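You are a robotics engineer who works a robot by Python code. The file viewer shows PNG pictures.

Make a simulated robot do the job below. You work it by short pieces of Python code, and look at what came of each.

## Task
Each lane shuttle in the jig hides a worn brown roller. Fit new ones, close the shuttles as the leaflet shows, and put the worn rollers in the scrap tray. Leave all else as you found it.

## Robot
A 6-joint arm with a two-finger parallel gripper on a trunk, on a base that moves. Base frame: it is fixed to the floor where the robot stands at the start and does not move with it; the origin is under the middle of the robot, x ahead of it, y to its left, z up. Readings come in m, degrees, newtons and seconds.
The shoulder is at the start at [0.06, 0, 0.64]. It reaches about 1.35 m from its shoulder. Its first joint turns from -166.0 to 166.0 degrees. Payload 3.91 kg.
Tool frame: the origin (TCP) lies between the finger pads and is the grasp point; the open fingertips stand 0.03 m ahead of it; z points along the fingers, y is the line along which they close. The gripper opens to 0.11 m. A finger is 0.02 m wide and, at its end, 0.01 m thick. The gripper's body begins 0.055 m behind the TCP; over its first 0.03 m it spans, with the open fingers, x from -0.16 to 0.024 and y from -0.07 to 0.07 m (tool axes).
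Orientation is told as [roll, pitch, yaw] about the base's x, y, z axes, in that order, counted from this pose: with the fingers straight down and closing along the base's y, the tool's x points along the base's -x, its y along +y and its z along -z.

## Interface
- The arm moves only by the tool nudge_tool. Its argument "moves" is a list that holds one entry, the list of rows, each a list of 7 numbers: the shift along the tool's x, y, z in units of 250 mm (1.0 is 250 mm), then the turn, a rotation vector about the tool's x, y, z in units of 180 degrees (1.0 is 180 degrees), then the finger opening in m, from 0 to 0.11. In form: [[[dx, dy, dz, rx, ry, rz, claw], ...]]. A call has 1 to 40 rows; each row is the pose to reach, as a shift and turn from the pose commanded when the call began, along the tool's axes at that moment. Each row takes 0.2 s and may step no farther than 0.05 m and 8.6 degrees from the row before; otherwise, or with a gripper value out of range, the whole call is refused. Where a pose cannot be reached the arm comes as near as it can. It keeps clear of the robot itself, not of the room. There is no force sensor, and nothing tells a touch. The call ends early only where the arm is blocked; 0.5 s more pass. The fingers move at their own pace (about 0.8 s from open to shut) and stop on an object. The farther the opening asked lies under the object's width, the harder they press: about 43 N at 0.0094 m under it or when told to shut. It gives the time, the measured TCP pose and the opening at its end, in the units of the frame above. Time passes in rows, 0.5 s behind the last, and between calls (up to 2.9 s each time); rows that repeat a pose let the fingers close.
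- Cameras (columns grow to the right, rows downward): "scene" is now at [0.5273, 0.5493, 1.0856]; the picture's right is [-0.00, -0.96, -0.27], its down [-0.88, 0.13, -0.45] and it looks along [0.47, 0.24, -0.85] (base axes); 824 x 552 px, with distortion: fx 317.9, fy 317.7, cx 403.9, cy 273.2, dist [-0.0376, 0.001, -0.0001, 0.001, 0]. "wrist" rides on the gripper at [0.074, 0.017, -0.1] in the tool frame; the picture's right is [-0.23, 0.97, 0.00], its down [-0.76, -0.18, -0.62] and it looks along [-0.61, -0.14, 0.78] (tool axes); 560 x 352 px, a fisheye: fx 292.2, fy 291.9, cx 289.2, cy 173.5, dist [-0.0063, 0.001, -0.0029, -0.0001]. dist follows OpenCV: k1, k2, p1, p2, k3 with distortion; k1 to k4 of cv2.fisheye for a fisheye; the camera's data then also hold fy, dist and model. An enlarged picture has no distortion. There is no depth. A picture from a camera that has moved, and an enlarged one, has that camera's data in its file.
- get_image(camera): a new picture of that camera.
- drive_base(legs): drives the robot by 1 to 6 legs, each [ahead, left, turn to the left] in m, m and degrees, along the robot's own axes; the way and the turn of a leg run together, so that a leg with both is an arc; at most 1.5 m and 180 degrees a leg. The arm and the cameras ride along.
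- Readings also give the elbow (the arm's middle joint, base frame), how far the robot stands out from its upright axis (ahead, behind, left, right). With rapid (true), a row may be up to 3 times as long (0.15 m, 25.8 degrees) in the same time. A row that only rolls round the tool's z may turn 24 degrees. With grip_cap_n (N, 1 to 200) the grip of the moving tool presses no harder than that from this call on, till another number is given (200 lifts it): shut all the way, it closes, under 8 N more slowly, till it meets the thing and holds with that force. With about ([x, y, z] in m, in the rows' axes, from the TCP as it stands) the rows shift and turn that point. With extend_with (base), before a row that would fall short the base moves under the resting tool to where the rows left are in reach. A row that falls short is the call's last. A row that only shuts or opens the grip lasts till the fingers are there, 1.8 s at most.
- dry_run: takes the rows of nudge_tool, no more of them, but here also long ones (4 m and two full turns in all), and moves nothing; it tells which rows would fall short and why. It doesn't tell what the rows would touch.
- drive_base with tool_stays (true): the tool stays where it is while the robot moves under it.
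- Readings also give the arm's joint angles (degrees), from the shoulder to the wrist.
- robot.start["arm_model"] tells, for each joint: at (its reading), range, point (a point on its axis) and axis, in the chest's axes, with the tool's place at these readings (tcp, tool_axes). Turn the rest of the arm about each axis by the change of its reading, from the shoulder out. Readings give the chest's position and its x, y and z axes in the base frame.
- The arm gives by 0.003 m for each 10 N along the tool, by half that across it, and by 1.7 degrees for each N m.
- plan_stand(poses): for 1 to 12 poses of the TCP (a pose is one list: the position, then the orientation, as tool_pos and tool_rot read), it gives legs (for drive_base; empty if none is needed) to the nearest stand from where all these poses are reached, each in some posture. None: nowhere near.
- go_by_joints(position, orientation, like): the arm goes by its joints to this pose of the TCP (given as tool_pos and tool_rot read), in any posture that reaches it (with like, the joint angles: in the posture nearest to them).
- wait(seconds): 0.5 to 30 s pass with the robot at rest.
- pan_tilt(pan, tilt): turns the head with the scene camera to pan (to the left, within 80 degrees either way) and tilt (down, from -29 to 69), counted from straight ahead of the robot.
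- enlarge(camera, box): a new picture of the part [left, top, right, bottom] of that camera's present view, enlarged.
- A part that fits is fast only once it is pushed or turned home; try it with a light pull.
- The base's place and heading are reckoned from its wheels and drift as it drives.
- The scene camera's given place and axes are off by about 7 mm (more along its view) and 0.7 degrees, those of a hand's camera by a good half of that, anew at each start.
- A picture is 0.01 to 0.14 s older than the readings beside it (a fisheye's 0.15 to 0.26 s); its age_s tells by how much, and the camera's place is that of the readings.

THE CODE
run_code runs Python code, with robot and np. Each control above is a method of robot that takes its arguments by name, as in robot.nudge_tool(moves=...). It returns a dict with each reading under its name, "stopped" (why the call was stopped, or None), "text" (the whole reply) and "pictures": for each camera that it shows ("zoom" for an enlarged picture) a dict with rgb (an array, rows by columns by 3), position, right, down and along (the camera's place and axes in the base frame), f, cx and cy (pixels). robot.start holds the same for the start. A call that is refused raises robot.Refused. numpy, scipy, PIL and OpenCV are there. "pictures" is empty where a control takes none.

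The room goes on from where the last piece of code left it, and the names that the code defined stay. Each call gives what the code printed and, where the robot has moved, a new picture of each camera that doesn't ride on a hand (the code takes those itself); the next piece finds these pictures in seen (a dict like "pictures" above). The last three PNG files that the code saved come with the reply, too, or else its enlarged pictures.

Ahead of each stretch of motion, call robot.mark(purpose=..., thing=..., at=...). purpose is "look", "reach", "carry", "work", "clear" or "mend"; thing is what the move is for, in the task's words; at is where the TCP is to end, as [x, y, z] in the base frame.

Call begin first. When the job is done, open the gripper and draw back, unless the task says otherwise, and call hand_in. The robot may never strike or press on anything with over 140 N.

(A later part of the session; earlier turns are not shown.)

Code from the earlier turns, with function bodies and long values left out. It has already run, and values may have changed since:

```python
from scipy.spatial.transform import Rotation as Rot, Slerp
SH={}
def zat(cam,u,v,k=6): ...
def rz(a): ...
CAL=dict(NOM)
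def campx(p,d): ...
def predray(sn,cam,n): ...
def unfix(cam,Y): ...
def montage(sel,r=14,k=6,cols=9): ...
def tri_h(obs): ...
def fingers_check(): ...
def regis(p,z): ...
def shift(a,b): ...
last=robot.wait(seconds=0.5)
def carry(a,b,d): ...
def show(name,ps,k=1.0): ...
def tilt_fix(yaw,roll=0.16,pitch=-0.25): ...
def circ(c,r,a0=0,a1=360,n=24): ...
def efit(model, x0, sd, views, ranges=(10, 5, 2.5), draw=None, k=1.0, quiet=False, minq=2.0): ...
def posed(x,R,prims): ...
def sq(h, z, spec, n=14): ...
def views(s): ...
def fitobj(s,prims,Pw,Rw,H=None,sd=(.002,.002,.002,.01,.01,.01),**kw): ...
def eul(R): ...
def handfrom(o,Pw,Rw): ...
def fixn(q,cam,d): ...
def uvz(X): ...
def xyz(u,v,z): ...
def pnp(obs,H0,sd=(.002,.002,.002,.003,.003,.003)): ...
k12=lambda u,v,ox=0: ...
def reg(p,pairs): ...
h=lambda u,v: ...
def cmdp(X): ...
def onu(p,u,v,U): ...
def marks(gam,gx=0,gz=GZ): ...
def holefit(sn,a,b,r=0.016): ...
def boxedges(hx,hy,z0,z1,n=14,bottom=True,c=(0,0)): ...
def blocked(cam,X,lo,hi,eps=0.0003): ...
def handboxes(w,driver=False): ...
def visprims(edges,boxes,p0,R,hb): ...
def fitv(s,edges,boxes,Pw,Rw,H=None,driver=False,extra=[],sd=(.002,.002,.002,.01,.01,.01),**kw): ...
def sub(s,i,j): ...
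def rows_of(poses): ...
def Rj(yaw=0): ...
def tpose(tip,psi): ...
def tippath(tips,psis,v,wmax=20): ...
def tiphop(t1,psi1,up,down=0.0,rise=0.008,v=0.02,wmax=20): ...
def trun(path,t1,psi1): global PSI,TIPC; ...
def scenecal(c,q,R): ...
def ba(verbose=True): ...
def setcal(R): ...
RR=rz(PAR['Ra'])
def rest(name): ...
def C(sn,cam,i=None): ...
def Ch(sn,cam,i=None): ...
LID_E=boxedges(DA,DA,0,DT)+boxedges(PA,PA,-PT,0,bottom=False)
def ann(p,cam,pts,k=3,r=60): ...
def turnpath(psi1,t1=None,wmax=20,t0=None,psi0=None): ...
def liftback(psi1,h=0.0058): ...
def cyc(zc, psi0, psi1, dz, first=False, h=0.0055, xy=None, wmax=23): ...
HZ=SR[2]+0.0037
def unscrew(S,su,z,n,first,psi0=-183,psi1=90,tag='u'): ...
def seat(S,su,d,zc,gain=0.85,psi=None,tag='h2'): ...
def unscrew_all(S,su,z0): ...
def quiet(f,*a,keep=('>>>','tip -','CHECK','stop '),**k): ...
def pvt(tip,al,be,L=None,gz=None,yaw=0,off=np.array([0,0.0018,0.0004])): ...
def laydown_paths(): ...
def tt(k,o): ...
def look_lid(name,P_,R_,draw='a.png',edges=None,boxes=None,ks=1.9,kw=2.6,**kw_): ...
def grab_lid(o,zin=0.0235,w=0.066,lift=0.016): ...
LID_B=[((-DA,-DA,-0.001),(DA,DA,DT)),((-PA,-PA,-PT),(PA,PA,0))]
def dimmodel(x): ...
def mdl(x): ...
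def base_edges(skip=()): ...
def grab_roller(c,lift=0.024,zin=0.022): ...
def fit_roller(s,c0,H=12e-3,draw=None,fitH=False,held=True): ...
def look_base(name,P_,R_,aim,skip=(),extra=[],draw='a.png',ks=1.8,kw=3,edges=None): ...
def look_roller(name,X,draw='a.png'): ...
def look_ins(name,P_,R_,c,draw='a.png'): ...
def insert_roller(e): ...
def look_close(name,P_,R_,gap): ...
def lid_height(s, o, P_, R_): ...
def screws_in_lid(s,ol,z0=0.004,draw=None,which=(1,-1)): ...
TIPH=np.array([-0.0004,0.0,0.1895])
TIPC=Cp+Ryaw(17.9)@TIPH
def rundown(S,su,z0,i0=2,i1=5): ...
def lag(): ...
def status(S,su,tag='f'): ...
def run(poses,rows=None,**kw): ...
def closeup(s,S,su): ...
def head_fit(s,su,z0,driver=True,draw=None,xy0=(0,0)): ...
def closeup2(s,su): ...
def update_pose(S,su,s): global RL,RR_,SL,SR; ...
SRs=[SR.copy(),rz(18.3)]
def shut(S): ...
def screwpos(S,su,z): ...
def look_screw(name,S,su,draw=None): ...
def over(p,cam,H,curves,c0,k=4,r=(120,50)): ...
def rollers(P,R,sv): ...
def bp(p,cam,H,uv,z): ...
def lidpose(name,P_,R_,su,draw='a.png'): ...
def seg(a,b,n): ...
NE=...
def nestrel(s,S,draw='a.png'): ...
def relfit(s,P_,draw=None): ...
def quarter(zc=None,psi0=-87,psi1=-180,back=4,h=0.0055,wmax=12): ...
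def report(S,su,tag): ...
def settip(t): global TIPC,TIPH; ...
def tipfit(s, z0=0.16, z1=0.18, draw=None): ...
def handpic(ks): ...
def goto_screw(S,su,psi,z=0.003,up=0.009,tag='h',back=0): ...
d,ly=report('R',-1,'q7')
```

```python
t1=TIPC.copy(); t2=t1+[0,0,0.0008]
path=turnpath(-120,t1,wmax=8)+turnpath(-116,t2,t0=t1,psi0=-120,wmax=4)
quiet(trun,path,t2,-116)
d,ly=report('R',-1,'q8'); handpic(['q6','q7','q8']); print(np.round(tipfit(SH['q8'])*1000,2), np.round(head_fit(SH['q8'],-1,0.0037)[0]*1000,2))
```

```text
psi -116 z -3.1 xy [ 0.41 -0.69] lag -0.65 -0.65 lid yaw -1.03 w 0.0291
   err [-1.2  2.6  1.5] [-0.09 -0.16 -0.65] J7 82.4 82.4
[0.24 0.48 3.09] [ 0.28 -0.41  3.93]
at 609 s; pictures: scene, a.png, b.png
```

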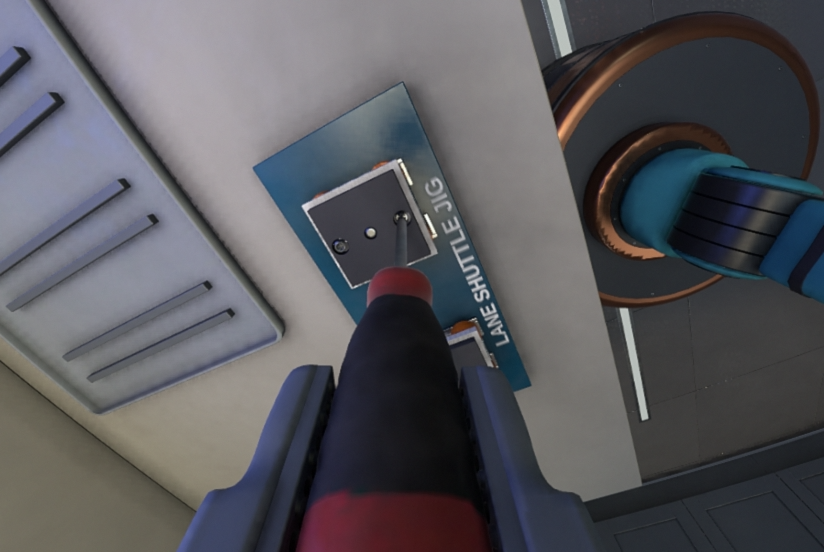

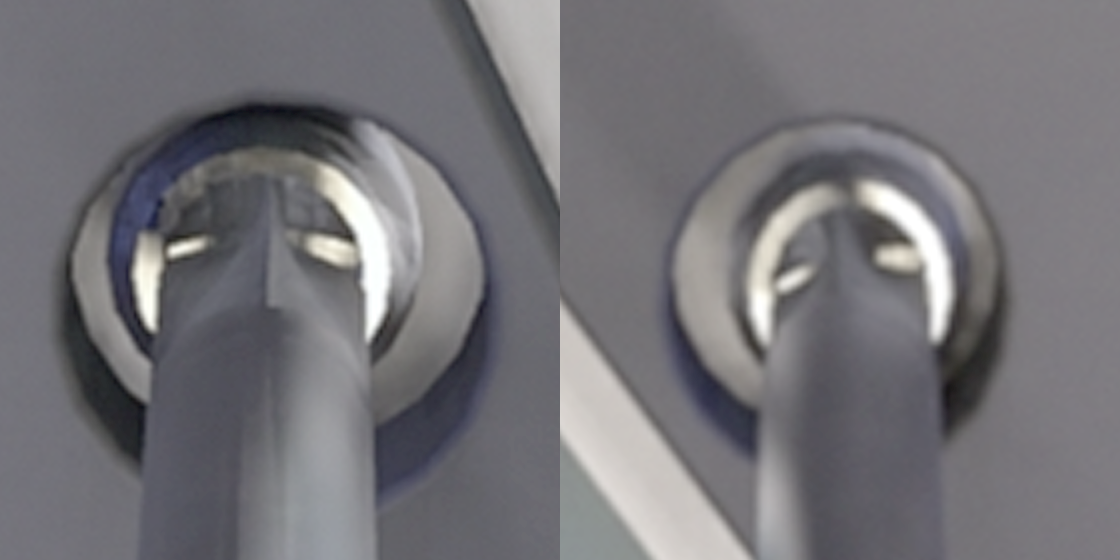

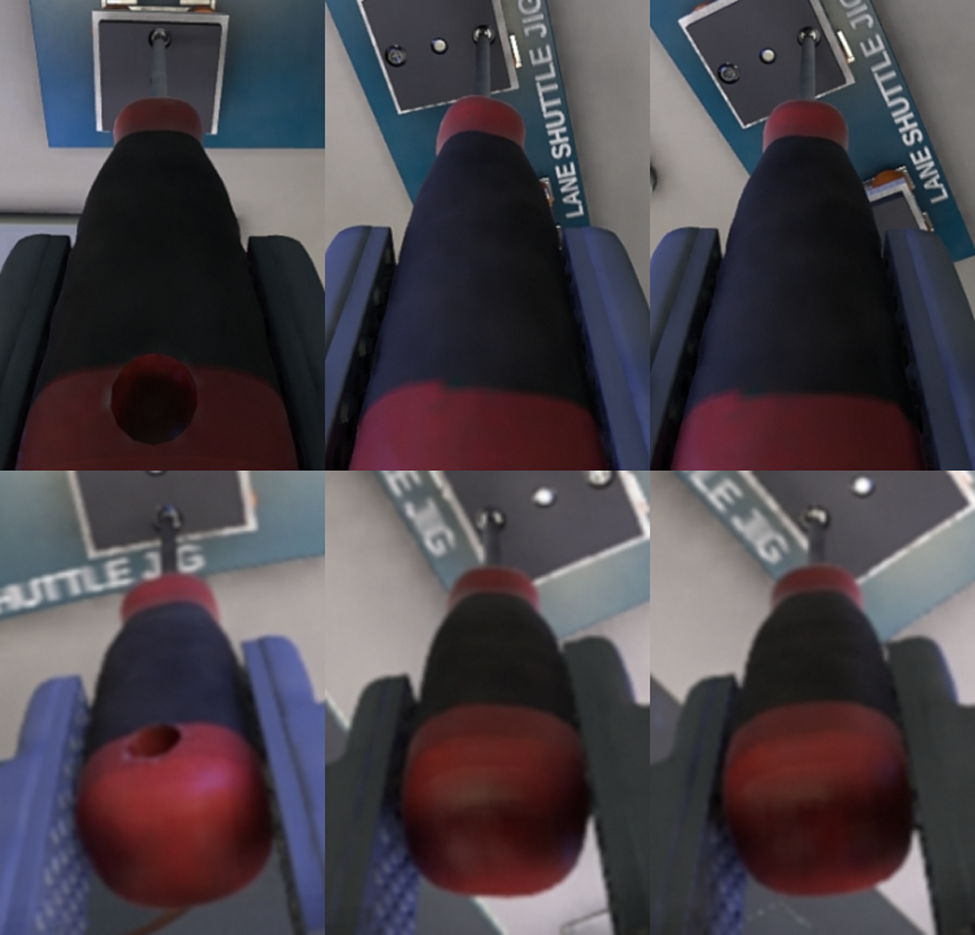

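```python
s=SH['q8']; o=s['o']
settip(o[0]+o[1]@[-0.024+0.00028,-0.00041,0.0037-0.0021])
SRs[0]=xyz(0,0,.8555); SRs[1]=RR@rz(-1.3); TC=np.array([0.0,0.0023,0])
d=goto_screw('R',1,91,z=0.0065,up=0.013,back=-0.5)
s=SH['h']; show('b.png',[s['zs'][0],s['zw'][0]]); print(np.round(tipfit(s)*1000,2),np.round(head_fit(s,1,0.0069)[0]*1000,2))
```

```text
TIPH [ -1.26   0.4  186.03] TIPC [-0.0239 -0.0021  0.8568]
t 612.9 stop None pos [0.5981, 0.6456, 1.052] rot [0.0, -0.1, 108.7] w 0.0291 err mm [-0.3  1.5  0.3] deg [-0.07  0.08 -0.45] J [13.4, -6.3, 0.0, 98.5, 0.1, 87.7, -122.2]
h hand [0.5972 0.6472 1.0536] [ 1.3000e-01 -1.0000e-02  1.0901e+02] vs cmd [-1.2  3.1  1.9] read [0.5978, 0.6457, 1.0524] w 0.0291
   tip - seated head (u,v,z) mm [-0.12 -0.05  6.09]  true-cmd [-0.12  2.25 -0.41] lid rot [ 7.000e-02  3.030e+00 -9.204e+01]
[-1.12 -0.    3.38] [-0.18  0.07  7.46]
at 613 s; pictures: scene, a.png, b.png
```

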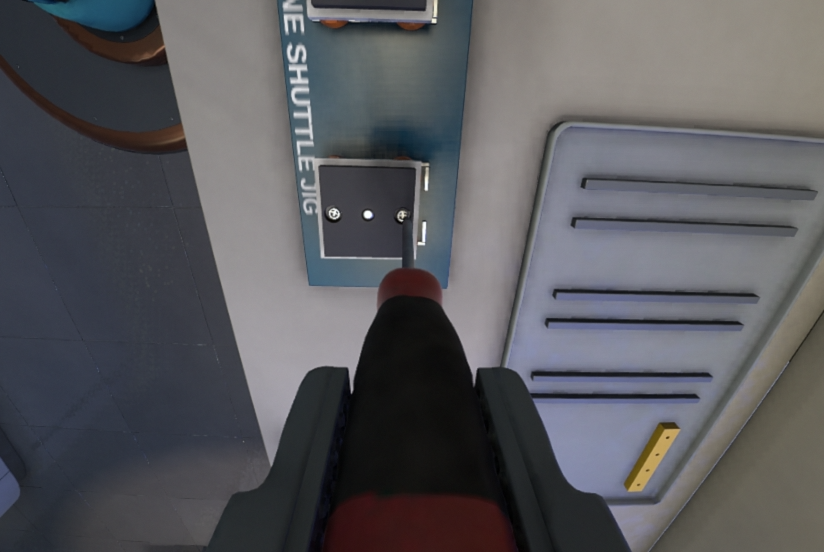

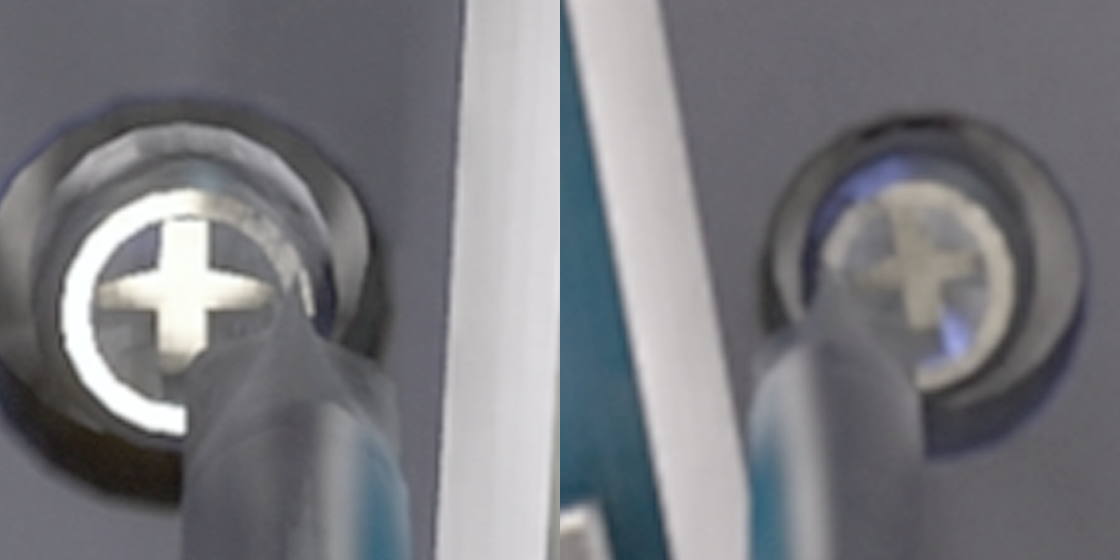

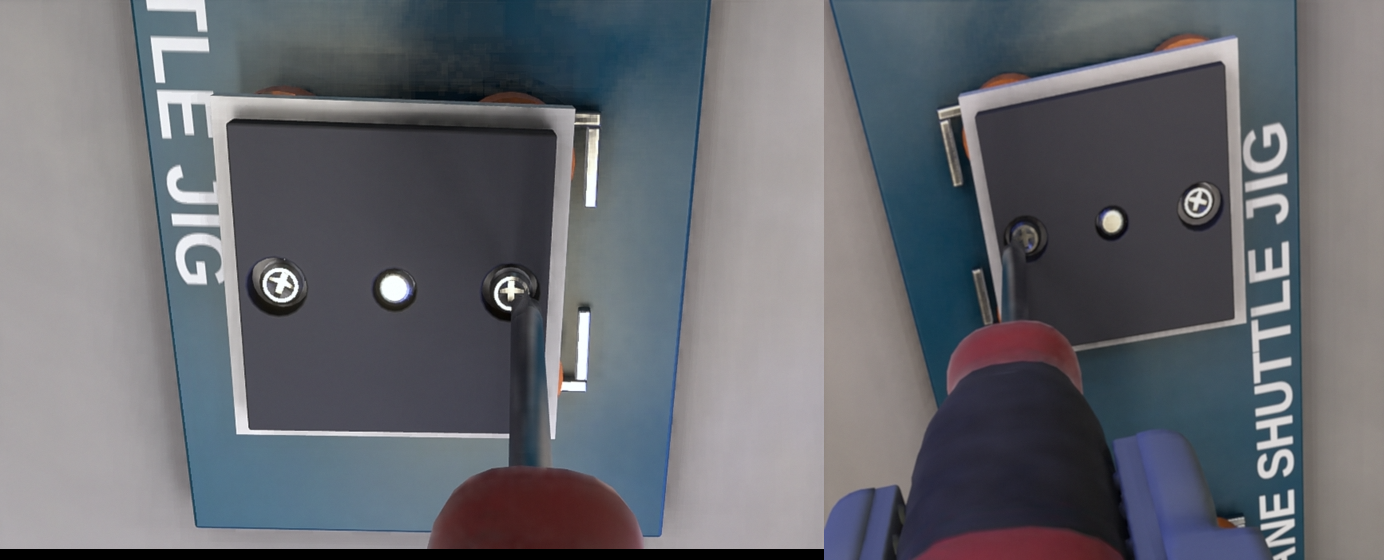

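```python
Rt=RR@Rot.from_euler('xyz',[0,3,-1.2],degrees=True).as_matrix(); Pt=xyz(-.0035,0,.8575)
s=SH['h']; setcal(s['H'][1])
o=fitv(s,LID_E,LID_B,Pt,Rt,driver=True,ranges=(14,8,4,2.5,2),sd=(.002,.002,.002,.02,.02,.02),draw='a.png'); s['o']=o
P1=s['H'][0]+s['H'][1]@o[0]; R1=s['H'][1]@o[1]
on=fitv(s,[e for e in NE if e[0][0,0]>0],[],xyz(0,0,.8555),RR,driver=True,ranges=(8,4,2.5,2),sd=(.002,.002,.001,.002,.002,.005),draw='b.png')
print('lid',uvz(P1),eul(RR.T@R1),'nest',uvz(s['H'][0]+s['H'][1]@on[0]),'rel',np.round(on[1].T@(o[0]-on[0])*1000,2),eul(on[1].T@o[1]))
for a in (1,-1):
    for b in (1,-1): print('base corner',a,b,np.round(on[1].T@(o[0]+o[1]@[a*.036,b*.0295,-.026]-on[0])*1000,2))
hd=head_fit(s,1,0.0069)[0]; print('head',hd*1000, 'tip',tipfit(s)*1000)
tgt=o[0]+o[1]@[.024+hd[0],hd[1],.0037+.0011]; print('move',np.round(RR.T@s['H'][1]@(tgt-TIPH)*1000,2))
scr=o[0]+o[1]@[.024,0,.0069]; ax=np.array([TIPH*(1-k/0.19) for k in np.arange(0,0.03,0.003)])
show('c.png',[ann(s['ts'],'scene',[scr,ax,scr],4,70),ann(s['tw'],'wrist',[scr,ax,scr],5,56)])
```

```text
efit n 210 inl 206 med 0.22
  efit n 89 inl 74 med 0.32
lid [-0.0043  0.001   0.8592] [ 0.05  3.04 -0.85] nest [-8.000e-04  8.000e-04  8.591e-01] rel [-3.51  0.21  0.13] [-0.01  3.04 -1.12]
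base corner 1 1 [ 31.63  29.02 -27.75]
base corner 1 -1 [ 30.48 -29.96 -27.73]
base corner -1 1 [-40.25  30.43 -23.93]
base corner -1 -1 [-41.4  -28.56 -23.92]
head [ 0.28509679 -0.12787895  6.90248453] tip [-1.12351196e+00 -9.52406304e-05  3.37571802e+00]
move [-3.13 -0.03 -4.81]
at 613 s; pictures: a.png, b.png, c.png
```

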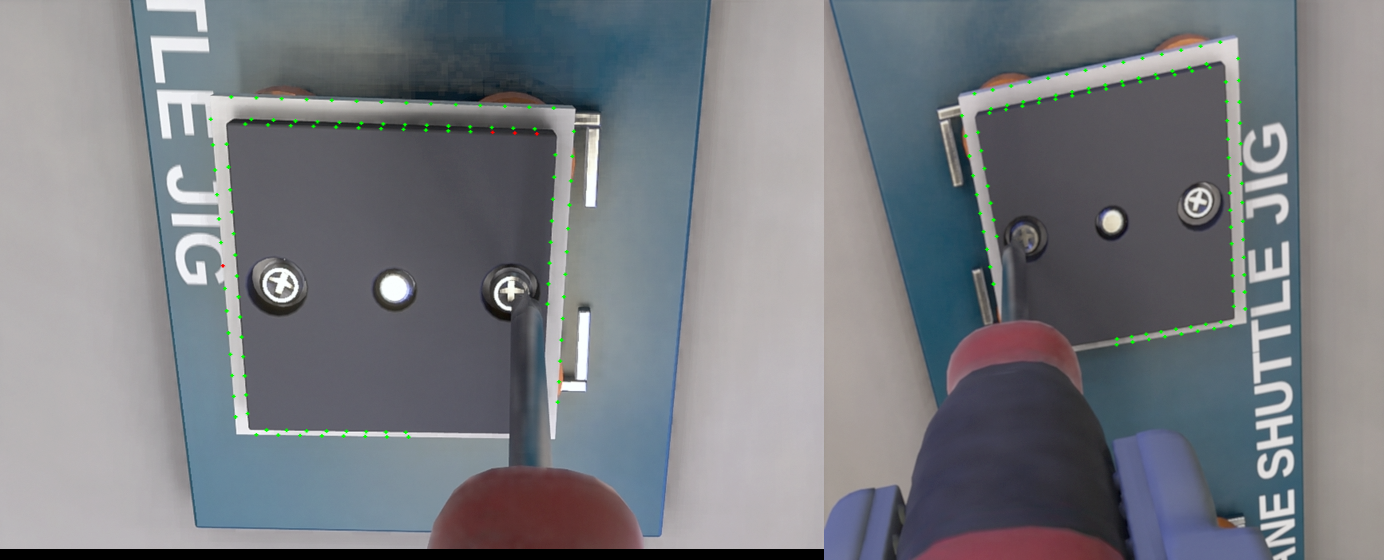

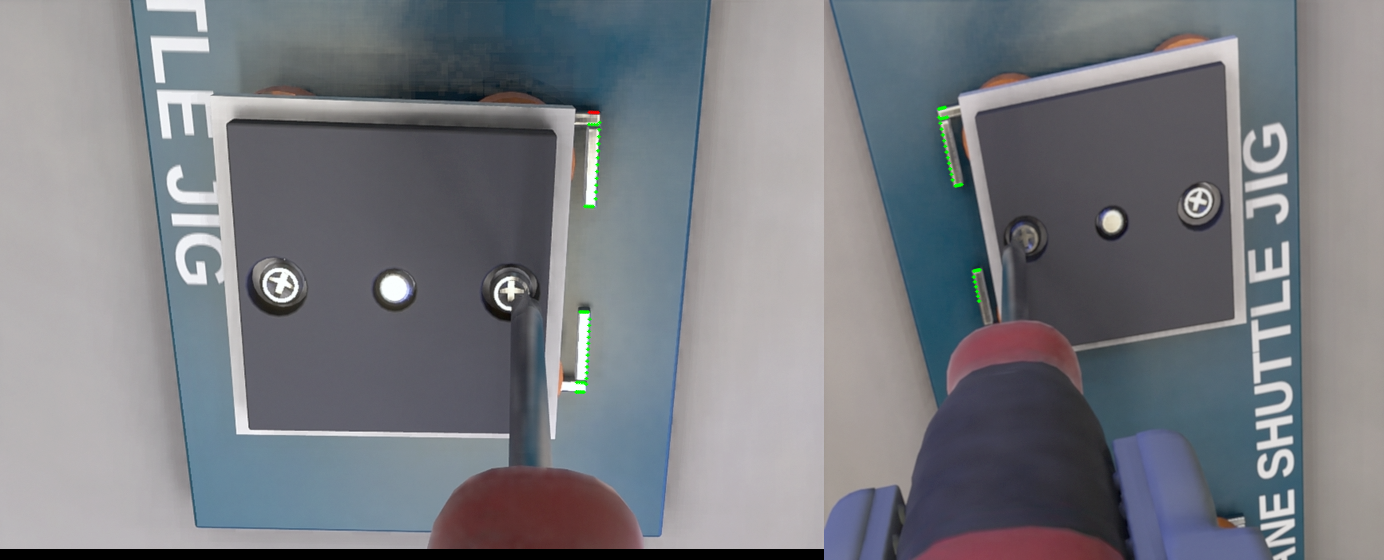

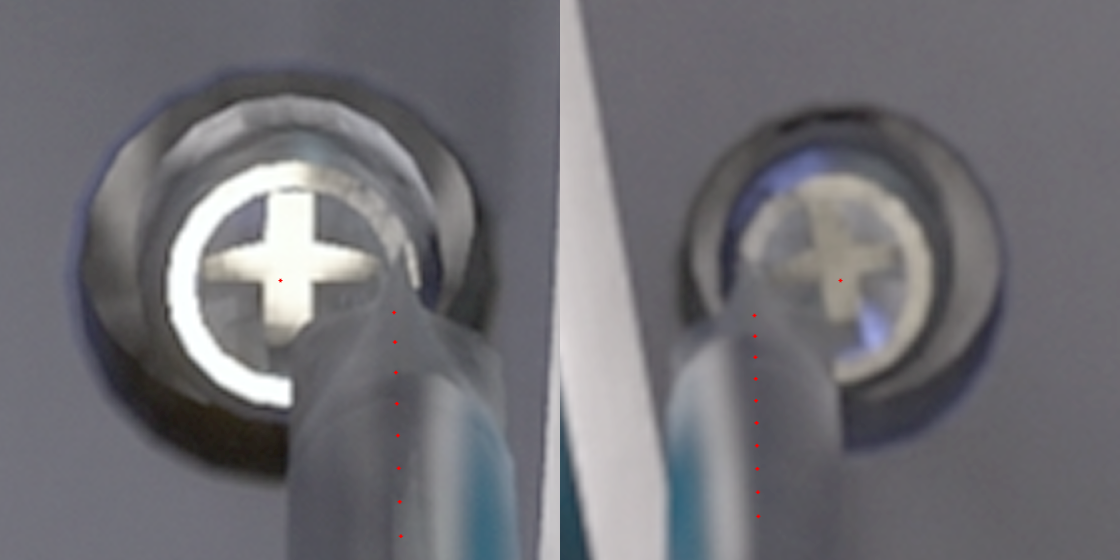

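```python
ta=TIPC+RR@[-0.0031,0,-0.0010]; tb=TIPC+RR@[-0.0031,0,-0.0054]
robot.mark(purpose="mend",thing="right shuttle, sitting on its nest's near brackets",at=tpose(tb,91)[0].tolist())
trun(tippath([TIPC,ta,tb],[91]*3,0.002),tb,91)
P1,R1,d=lidpose('m3',P1,R1,1)
```

```text
t 614.7 stop None pos [0.5937, 0.6458, 1.0476] rot [-0.1, -0.1, 109.2] w 0.0291 err mm [-1.7  2.7  1.3] deg [-0.04 -0.01  0.05] J [13.6, -6.7, 0.0, 99.3, 0.1, 87.1, -122.8]
m3 hand [0.5933 0.6463 1.0473] [-8.0000e-02 -1.5000e-01  1.0916e+02] vs cmd [-2.1  3.1  1. ] read [0.594, 0.6454, 1.0472] w 0.0291
   lid [-0.0044  0.0018  0.858 ] [ 0.03  3.18 -1.02] tip-head [ 0.27 -0.09  0.96]
at 617 s; pictures: scene, a.png
```

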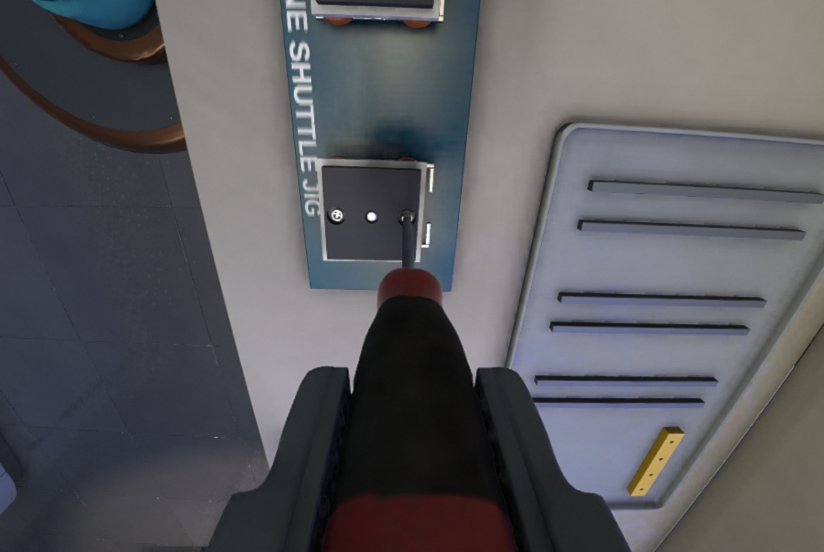

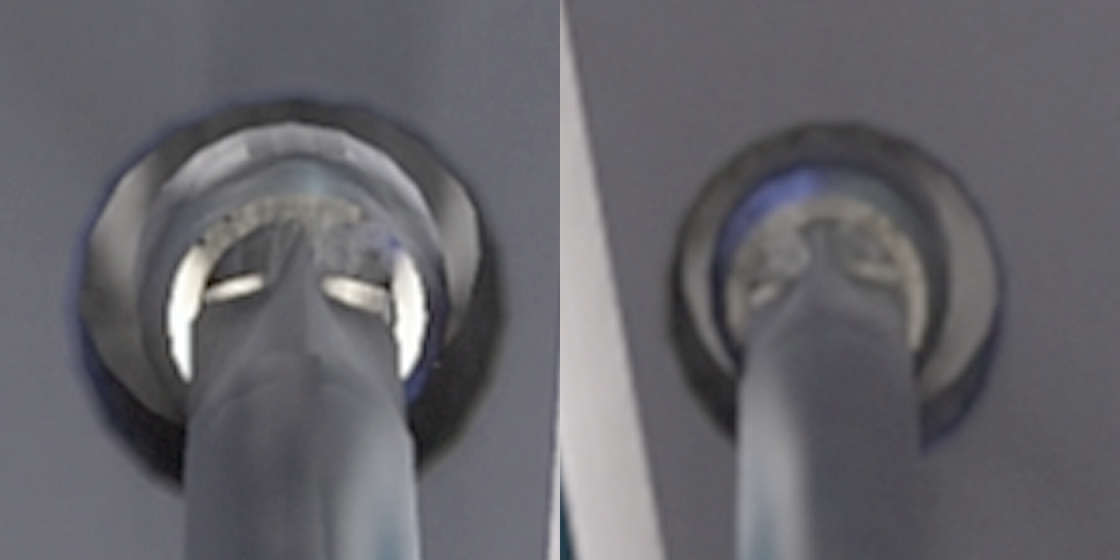

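```python
tb=TIPC+RR@[0.0060,0,0]
robot.mark(purpose="mend",thing="right shuttle, back into its nest",at=tpose(tb,91)[0].tolist())
trun(tippath([TIPC,tb],[91]*2,0.0013),tb,91)
P1,R1,d=lidpose('m4',xyz(0.0005,0.001,.8565),RR@Rot.from_euler('xyz',[0,1,-0.8],degrees=True).as_matrix(),1)
s=SH['m4']; on=fitv(s,[e for e in NE if e[0][0,0]>0],[((-.0375,-.0375,-.018),(.0375,.0375,0.001))],xyz(0,0,.8555),RR,driver=True,ranges=(8,4,2.5,2),sd=(.002,.002,.001,.002,.002,.005),draw='b.png'); o=s['o']
print('rel',np.round(on[1].T@(o[0]-on[0])*1000,2),eul(on[1].T@o[1]))
```

```text
t 618.2 stop None pos [0.5989, 0.6466, 1.0478] rot [0.1, 0.0, 109.0] w 0.0291 err mm [-2.3  1.6  1.5] deg [-0.2   0.15 -0.15] J [13.2, -6.1, 0.0, 98.9, 0.1, 87.3, -122.4]
m4 hand [0.5987 0.6472 1.0472] [  0.14   0.   109.12] vs cmd [-2.5  2.2  0.8] read [0.5989, 0.6467, 1.0478] w 0.0291
   lid [3.000e-04 2.000e-04 8.557e-01] [-0.01 -0.01 -0.3 ] tip-head [ 0.53 -0.01  1.74]
  efit n 51 inl 48 med 0.29
rel [ 0.72  0.62 -1.7 ] [-0.01 -0.   -0.44]
at 620 s; pictures: scene, a.png, b.png
```

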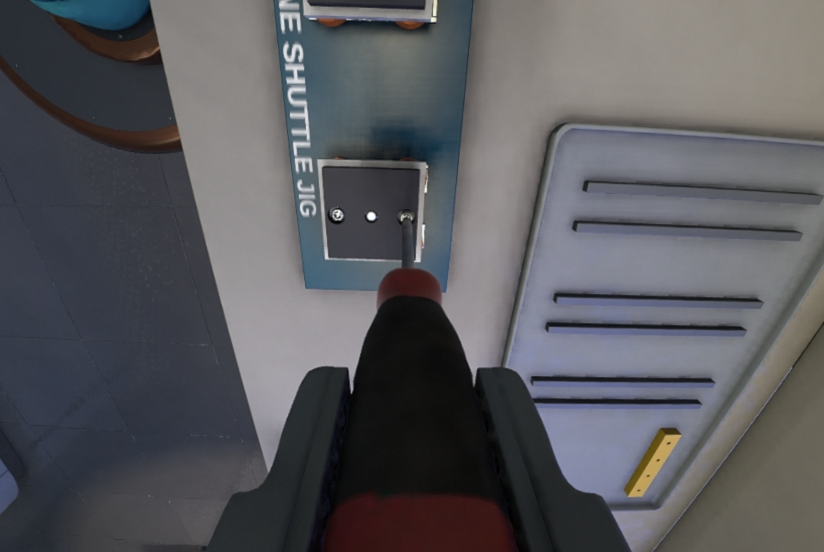

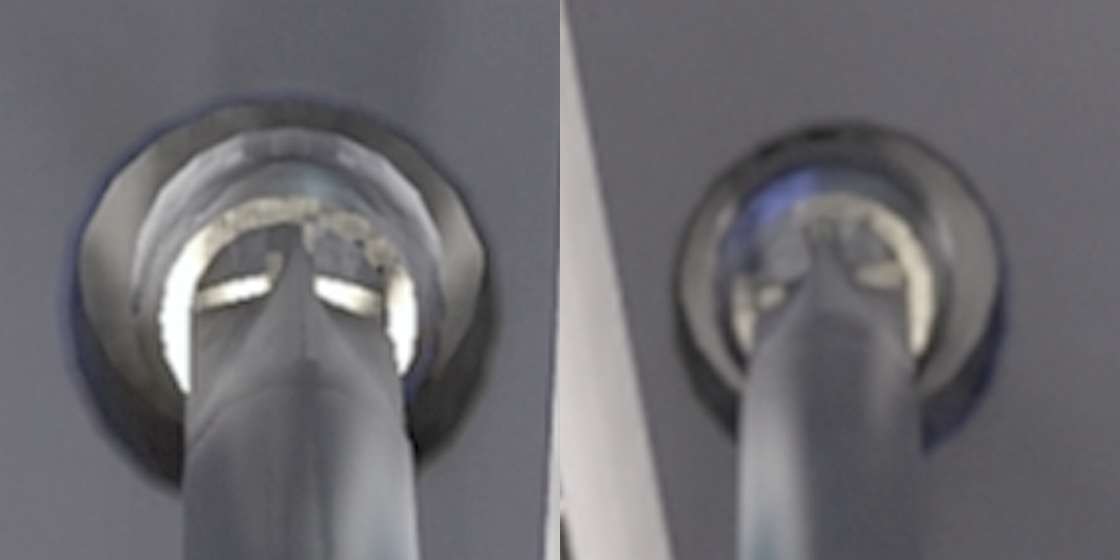

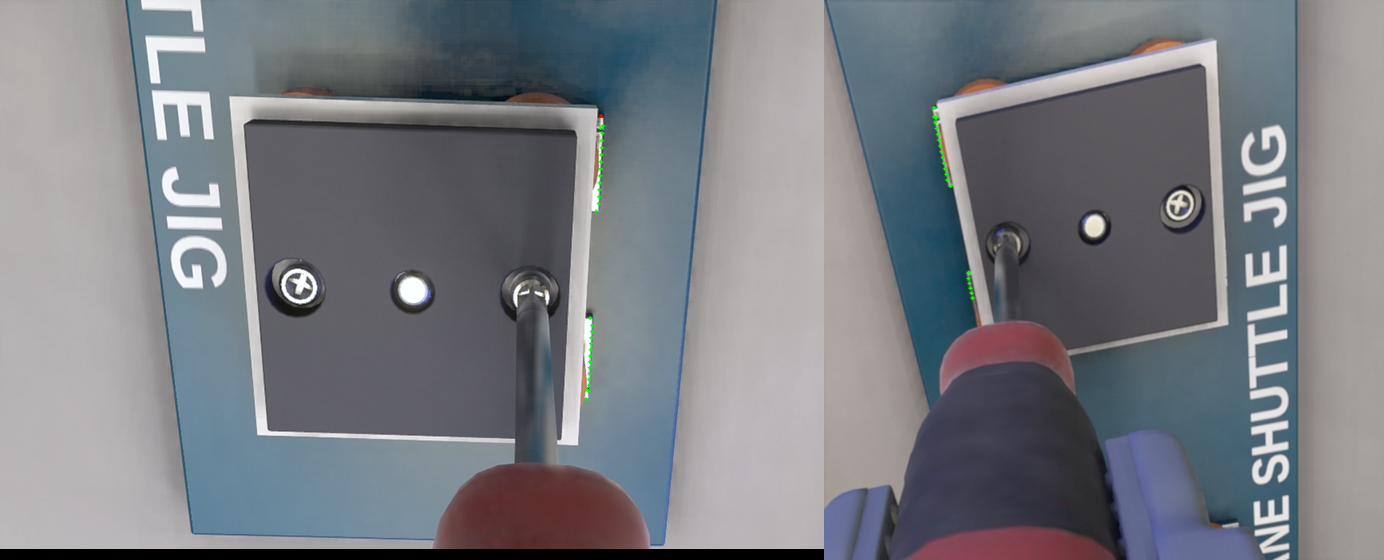

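```python
SRs[0]=xyz(0.0003,0.0002,.8555); SRs[1]=RR@rz(-0.4)
print(uvz(TIPC))
t0=xyz(0.0245,uvz(TIPC)[1]+0.0004,HZ+0.001-0.0018); t1=t0+[0,0,-0.0006]
robot.mark(purpose="work",thing="right shuttle's far screw",at=tpose(t1,-180)[0].tolist())
path=tippath([TIPC,t0],[91,91],0.002)+turnpath(-180,t1,t0=t0,psi0=91,wmax=18)
quiet(trun,path,t1,-180)
d,ly=report('R',1,'r1_')
if -0.0003<d[2]<0.0008:
    d=quiet(rundown,'R',1,d[2]+0.0006)
```

```text
[ 0.0269 -0.0028  0.8603]
psi -180 z 0.19 xy [ 0.07 -0.02] lag -0.15 -0.21 lid yaw -0.41 w 0.0291
   err [-2.5  2.1  2.1] [-0.01 -0.11 -0.15] J7 148.7 148.8
   tip - seated head (u,v,z) mm [ 0.04 -0.09 -0.53]  true-cmd [-0.16  2.34  1.53] lid rot [-1.2000e-01 -1.0000e-02  1.7968e+02]
   >>> stroke 2 down 1.32 yaw lag -0.25
   tip - seated head (u,v,z) mm [-0.06 -0.34 -1.06]  true-cmd [-0.26  2.09  1.6 ] lid rot [-2.4000e-01 -1.5000e-01 -1.7985e+02]
   >>> stroke 3 down 1.85 yaw lag -0.55
   tip - seated head (u,v,z) mm [-0.09 -0.49 -1.7 ]  true-cmd [-0.3   1.94  1.56] lid rot [-1.700e-01 -9.000e-02 -1.799e+02]
   >>> stroke 4 down 2.49 yaw lag -0.35
   tip - seated head (u,v,z) mm [ 0.06 -0.63 -2.24]  true-cmd [-0.14  1.8   1.62] lid rot [-2.0000e-02 -1.7000e-01 -1.7996e+02]
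   >>> stroke 5 down 3.03 yaw lag -0.35
at 666 s; pictures: scene, a.png
```

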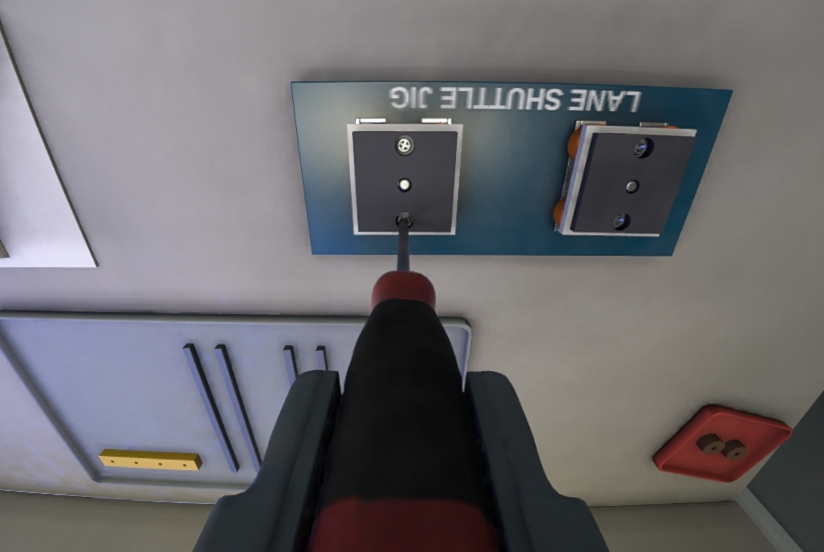

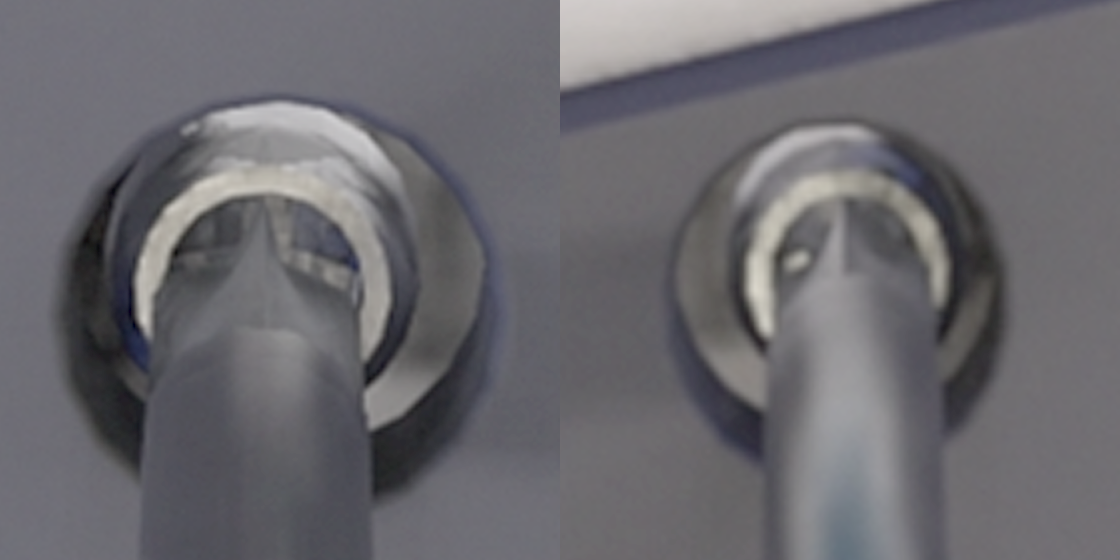

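```python
quiet(cyc,HZ-0.0021-0.0018,93,-180,-0.0003,wmax=20)
d,ly=report('R',1,'r6_'); handpic(['u','r6_'])
```

```text
psi -180 z -2.35 xy [-0.09 -0.47] lag 0.25 0.26 lid yaw -1.61 w 0.0291
   err [-0.   2.   2.1] [-0.2  -0.17  0.25] J7 148.4 148.4
at 678 s; pictures: scene, a.png, b.png
```

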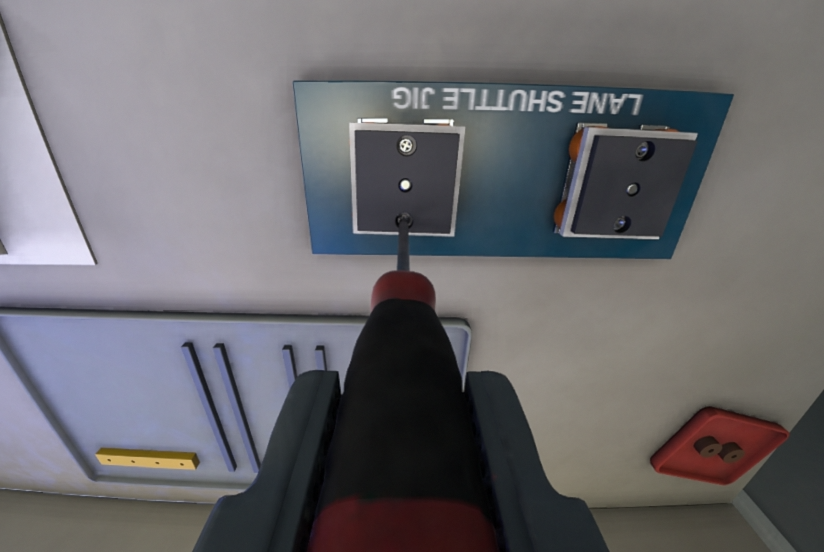

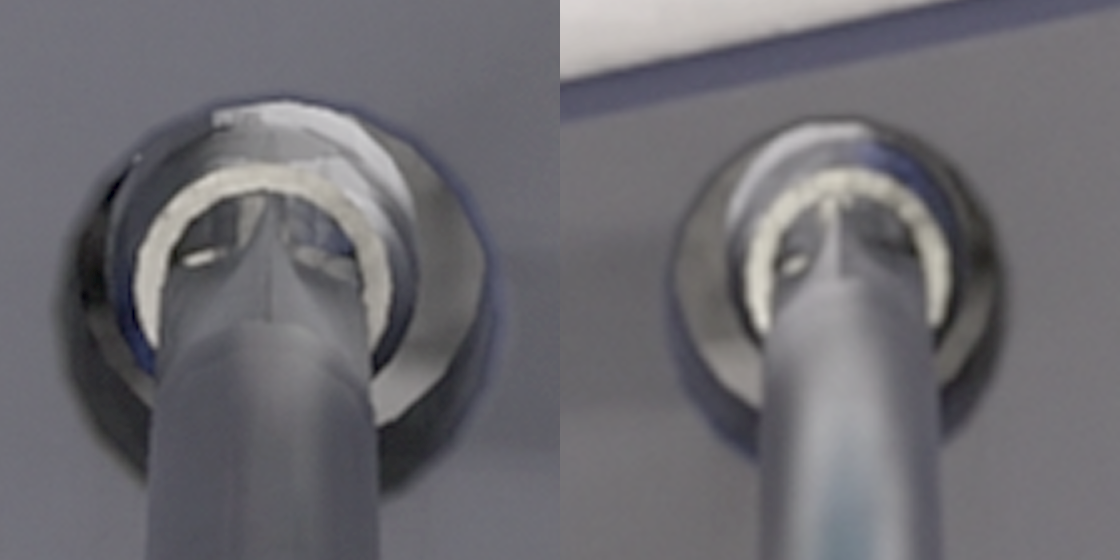

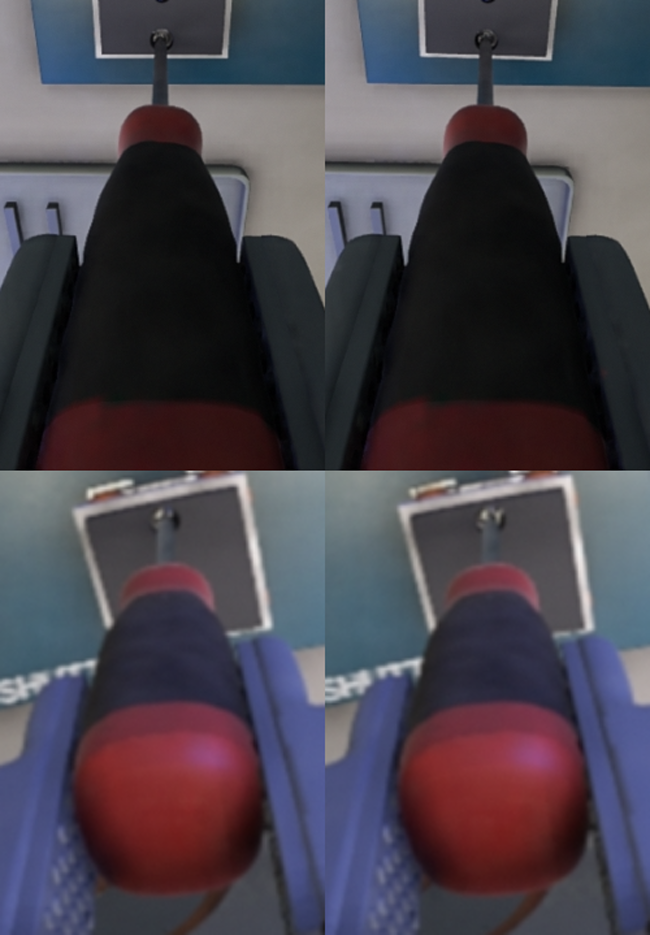

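```python
ZS=TIPC[2]
ta=TIPC+[0,0,0.0005]; tb=TIPC+[0,0,0.0055]
quiet(trun,tippath([TIPC,ta,tb],[-180,-175,-175],0.002,wmax=4),tb,-175)
P1,R1,d=lidpose('r7_',SRs[0],RR@rz(-1.4),1)
```

```text
r7_ hand [0.5967 0.6498 1.0466] [ 1.1000e-01  1.5000e-01 -1.5723e+02] vs cmd [-2.3  3.2 -0. ] read [0.5974, 0.6488, 1.0472] w 0.0291
   lid [-5.000e-04  1.200e-03  8.548e-01] [-0.01 -0.52 -0.96] tip-head [0.39 0.17 1.78]
at 679 s; pictures: scene, a.png
```

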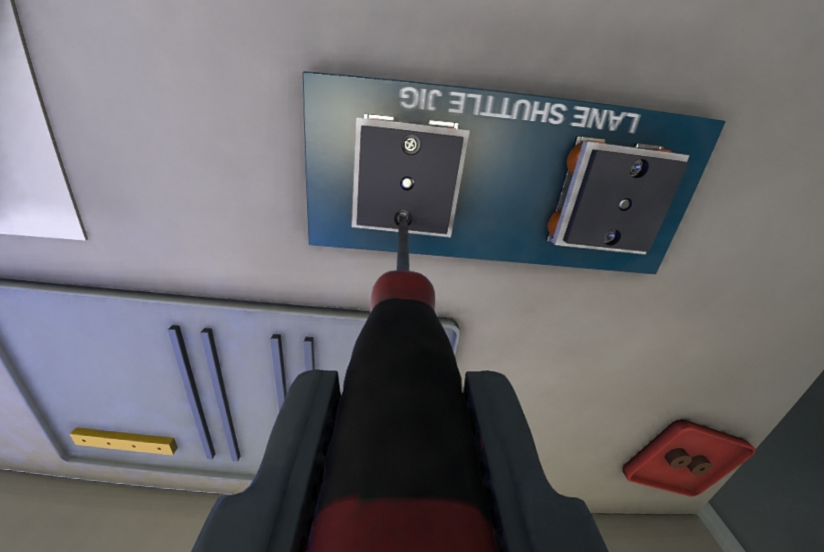

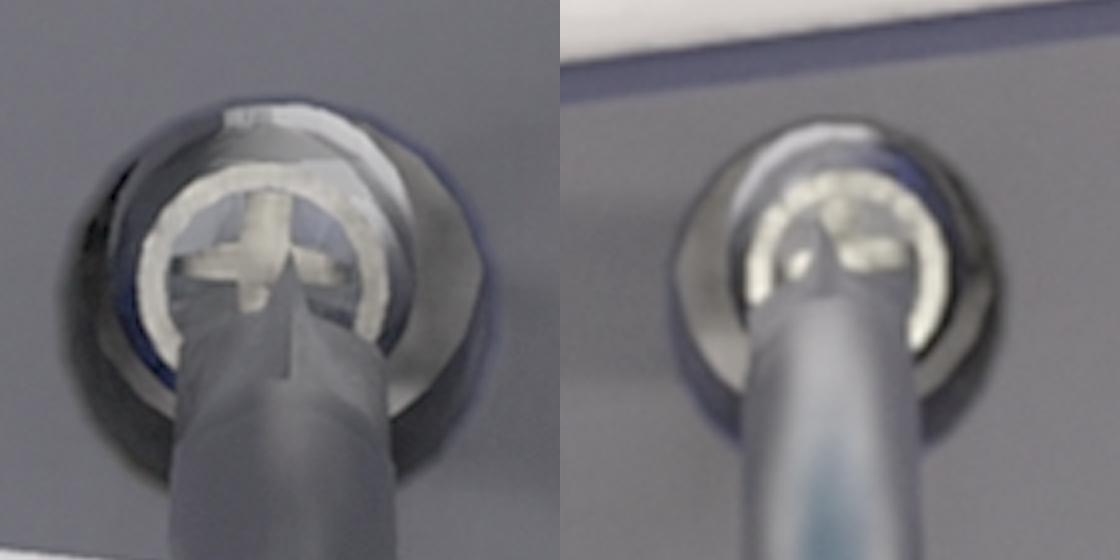

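```python
a=np.array([*TIPC[:2],ZS])+RR@[0,-0.0002,0]
path=turnpath(4.5,wmax=23)+tippath([TIPC,a],[4.5,4.5],0.004)+turnpath(-108,a,t0=a,psi0=4.5,wmax=12)
quiet(trun,path,a,-108)
d,ly=report('R',1,'r8_'); handpic(['r6_','r8_'])
```

```text
psi -108 z -3.05 xy [0.17 0.49] lag 0.75 0.92 lid yaw -2.34 w 0.0334
   err [-1.5  1.   1.8] [ 0.24 -0.05  0.75] J7 75.6 75.7
at 685 s; pictures: scene, a.png, b.png
```

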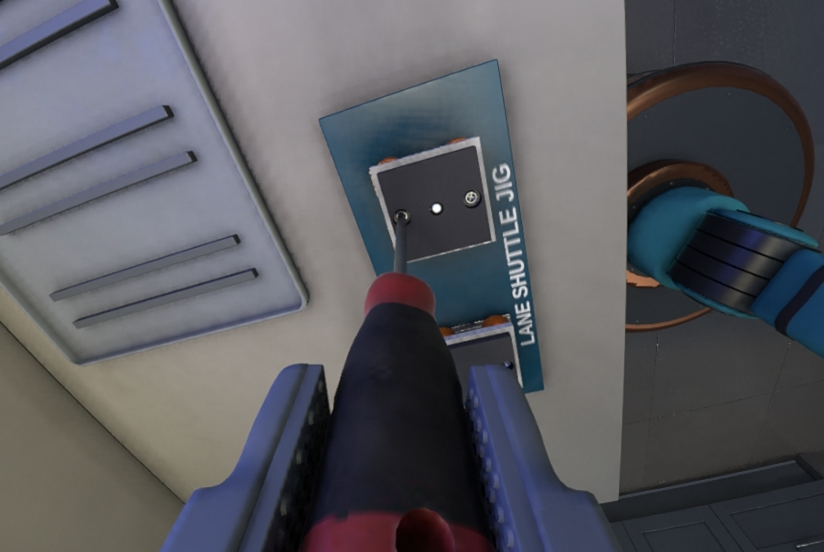

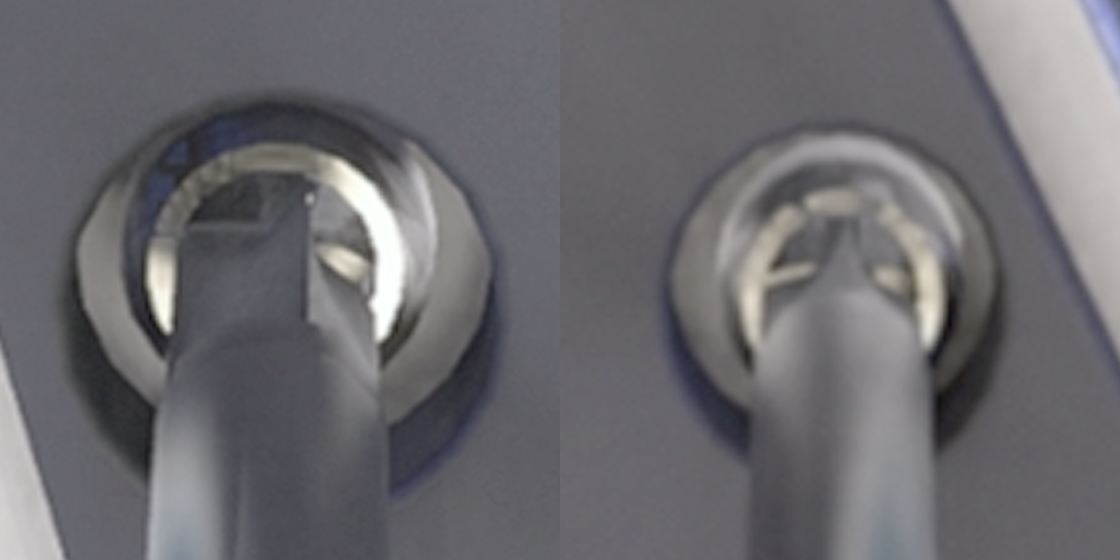

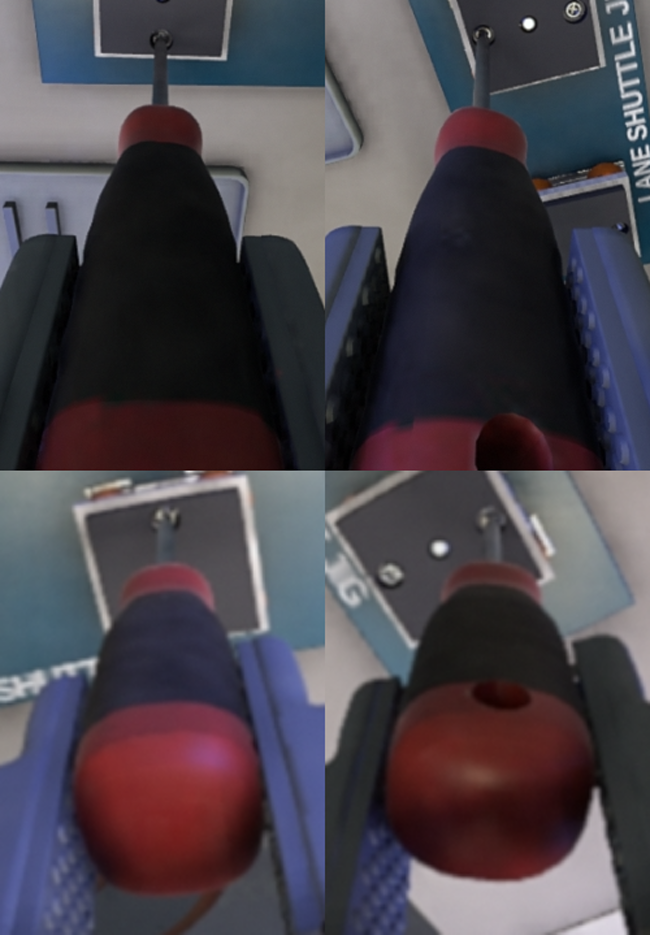

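```python
s=SH['r8_']; setcal(s['H'][1])
zw=zat('wrist',290,130,2.8); zs=zat('scene',402,440,2.5); s['hw'],s['hs']=zw,zs
show('b.png',[zs,zw])
show('a.png',[SH['t1']['wrist']['rgb'][30:230,220:360],s['wrist']['rgb'][30:230,220:360]],5)
print(CAL['scene'][0],CAL['wrist'][0])
```

```text
[-0.06230904 -0.00191226 -0.02794656] [ 0.06769118  0.01298828 -0.0918416 ]
at 685 s; pictures: b.png, a.png
```

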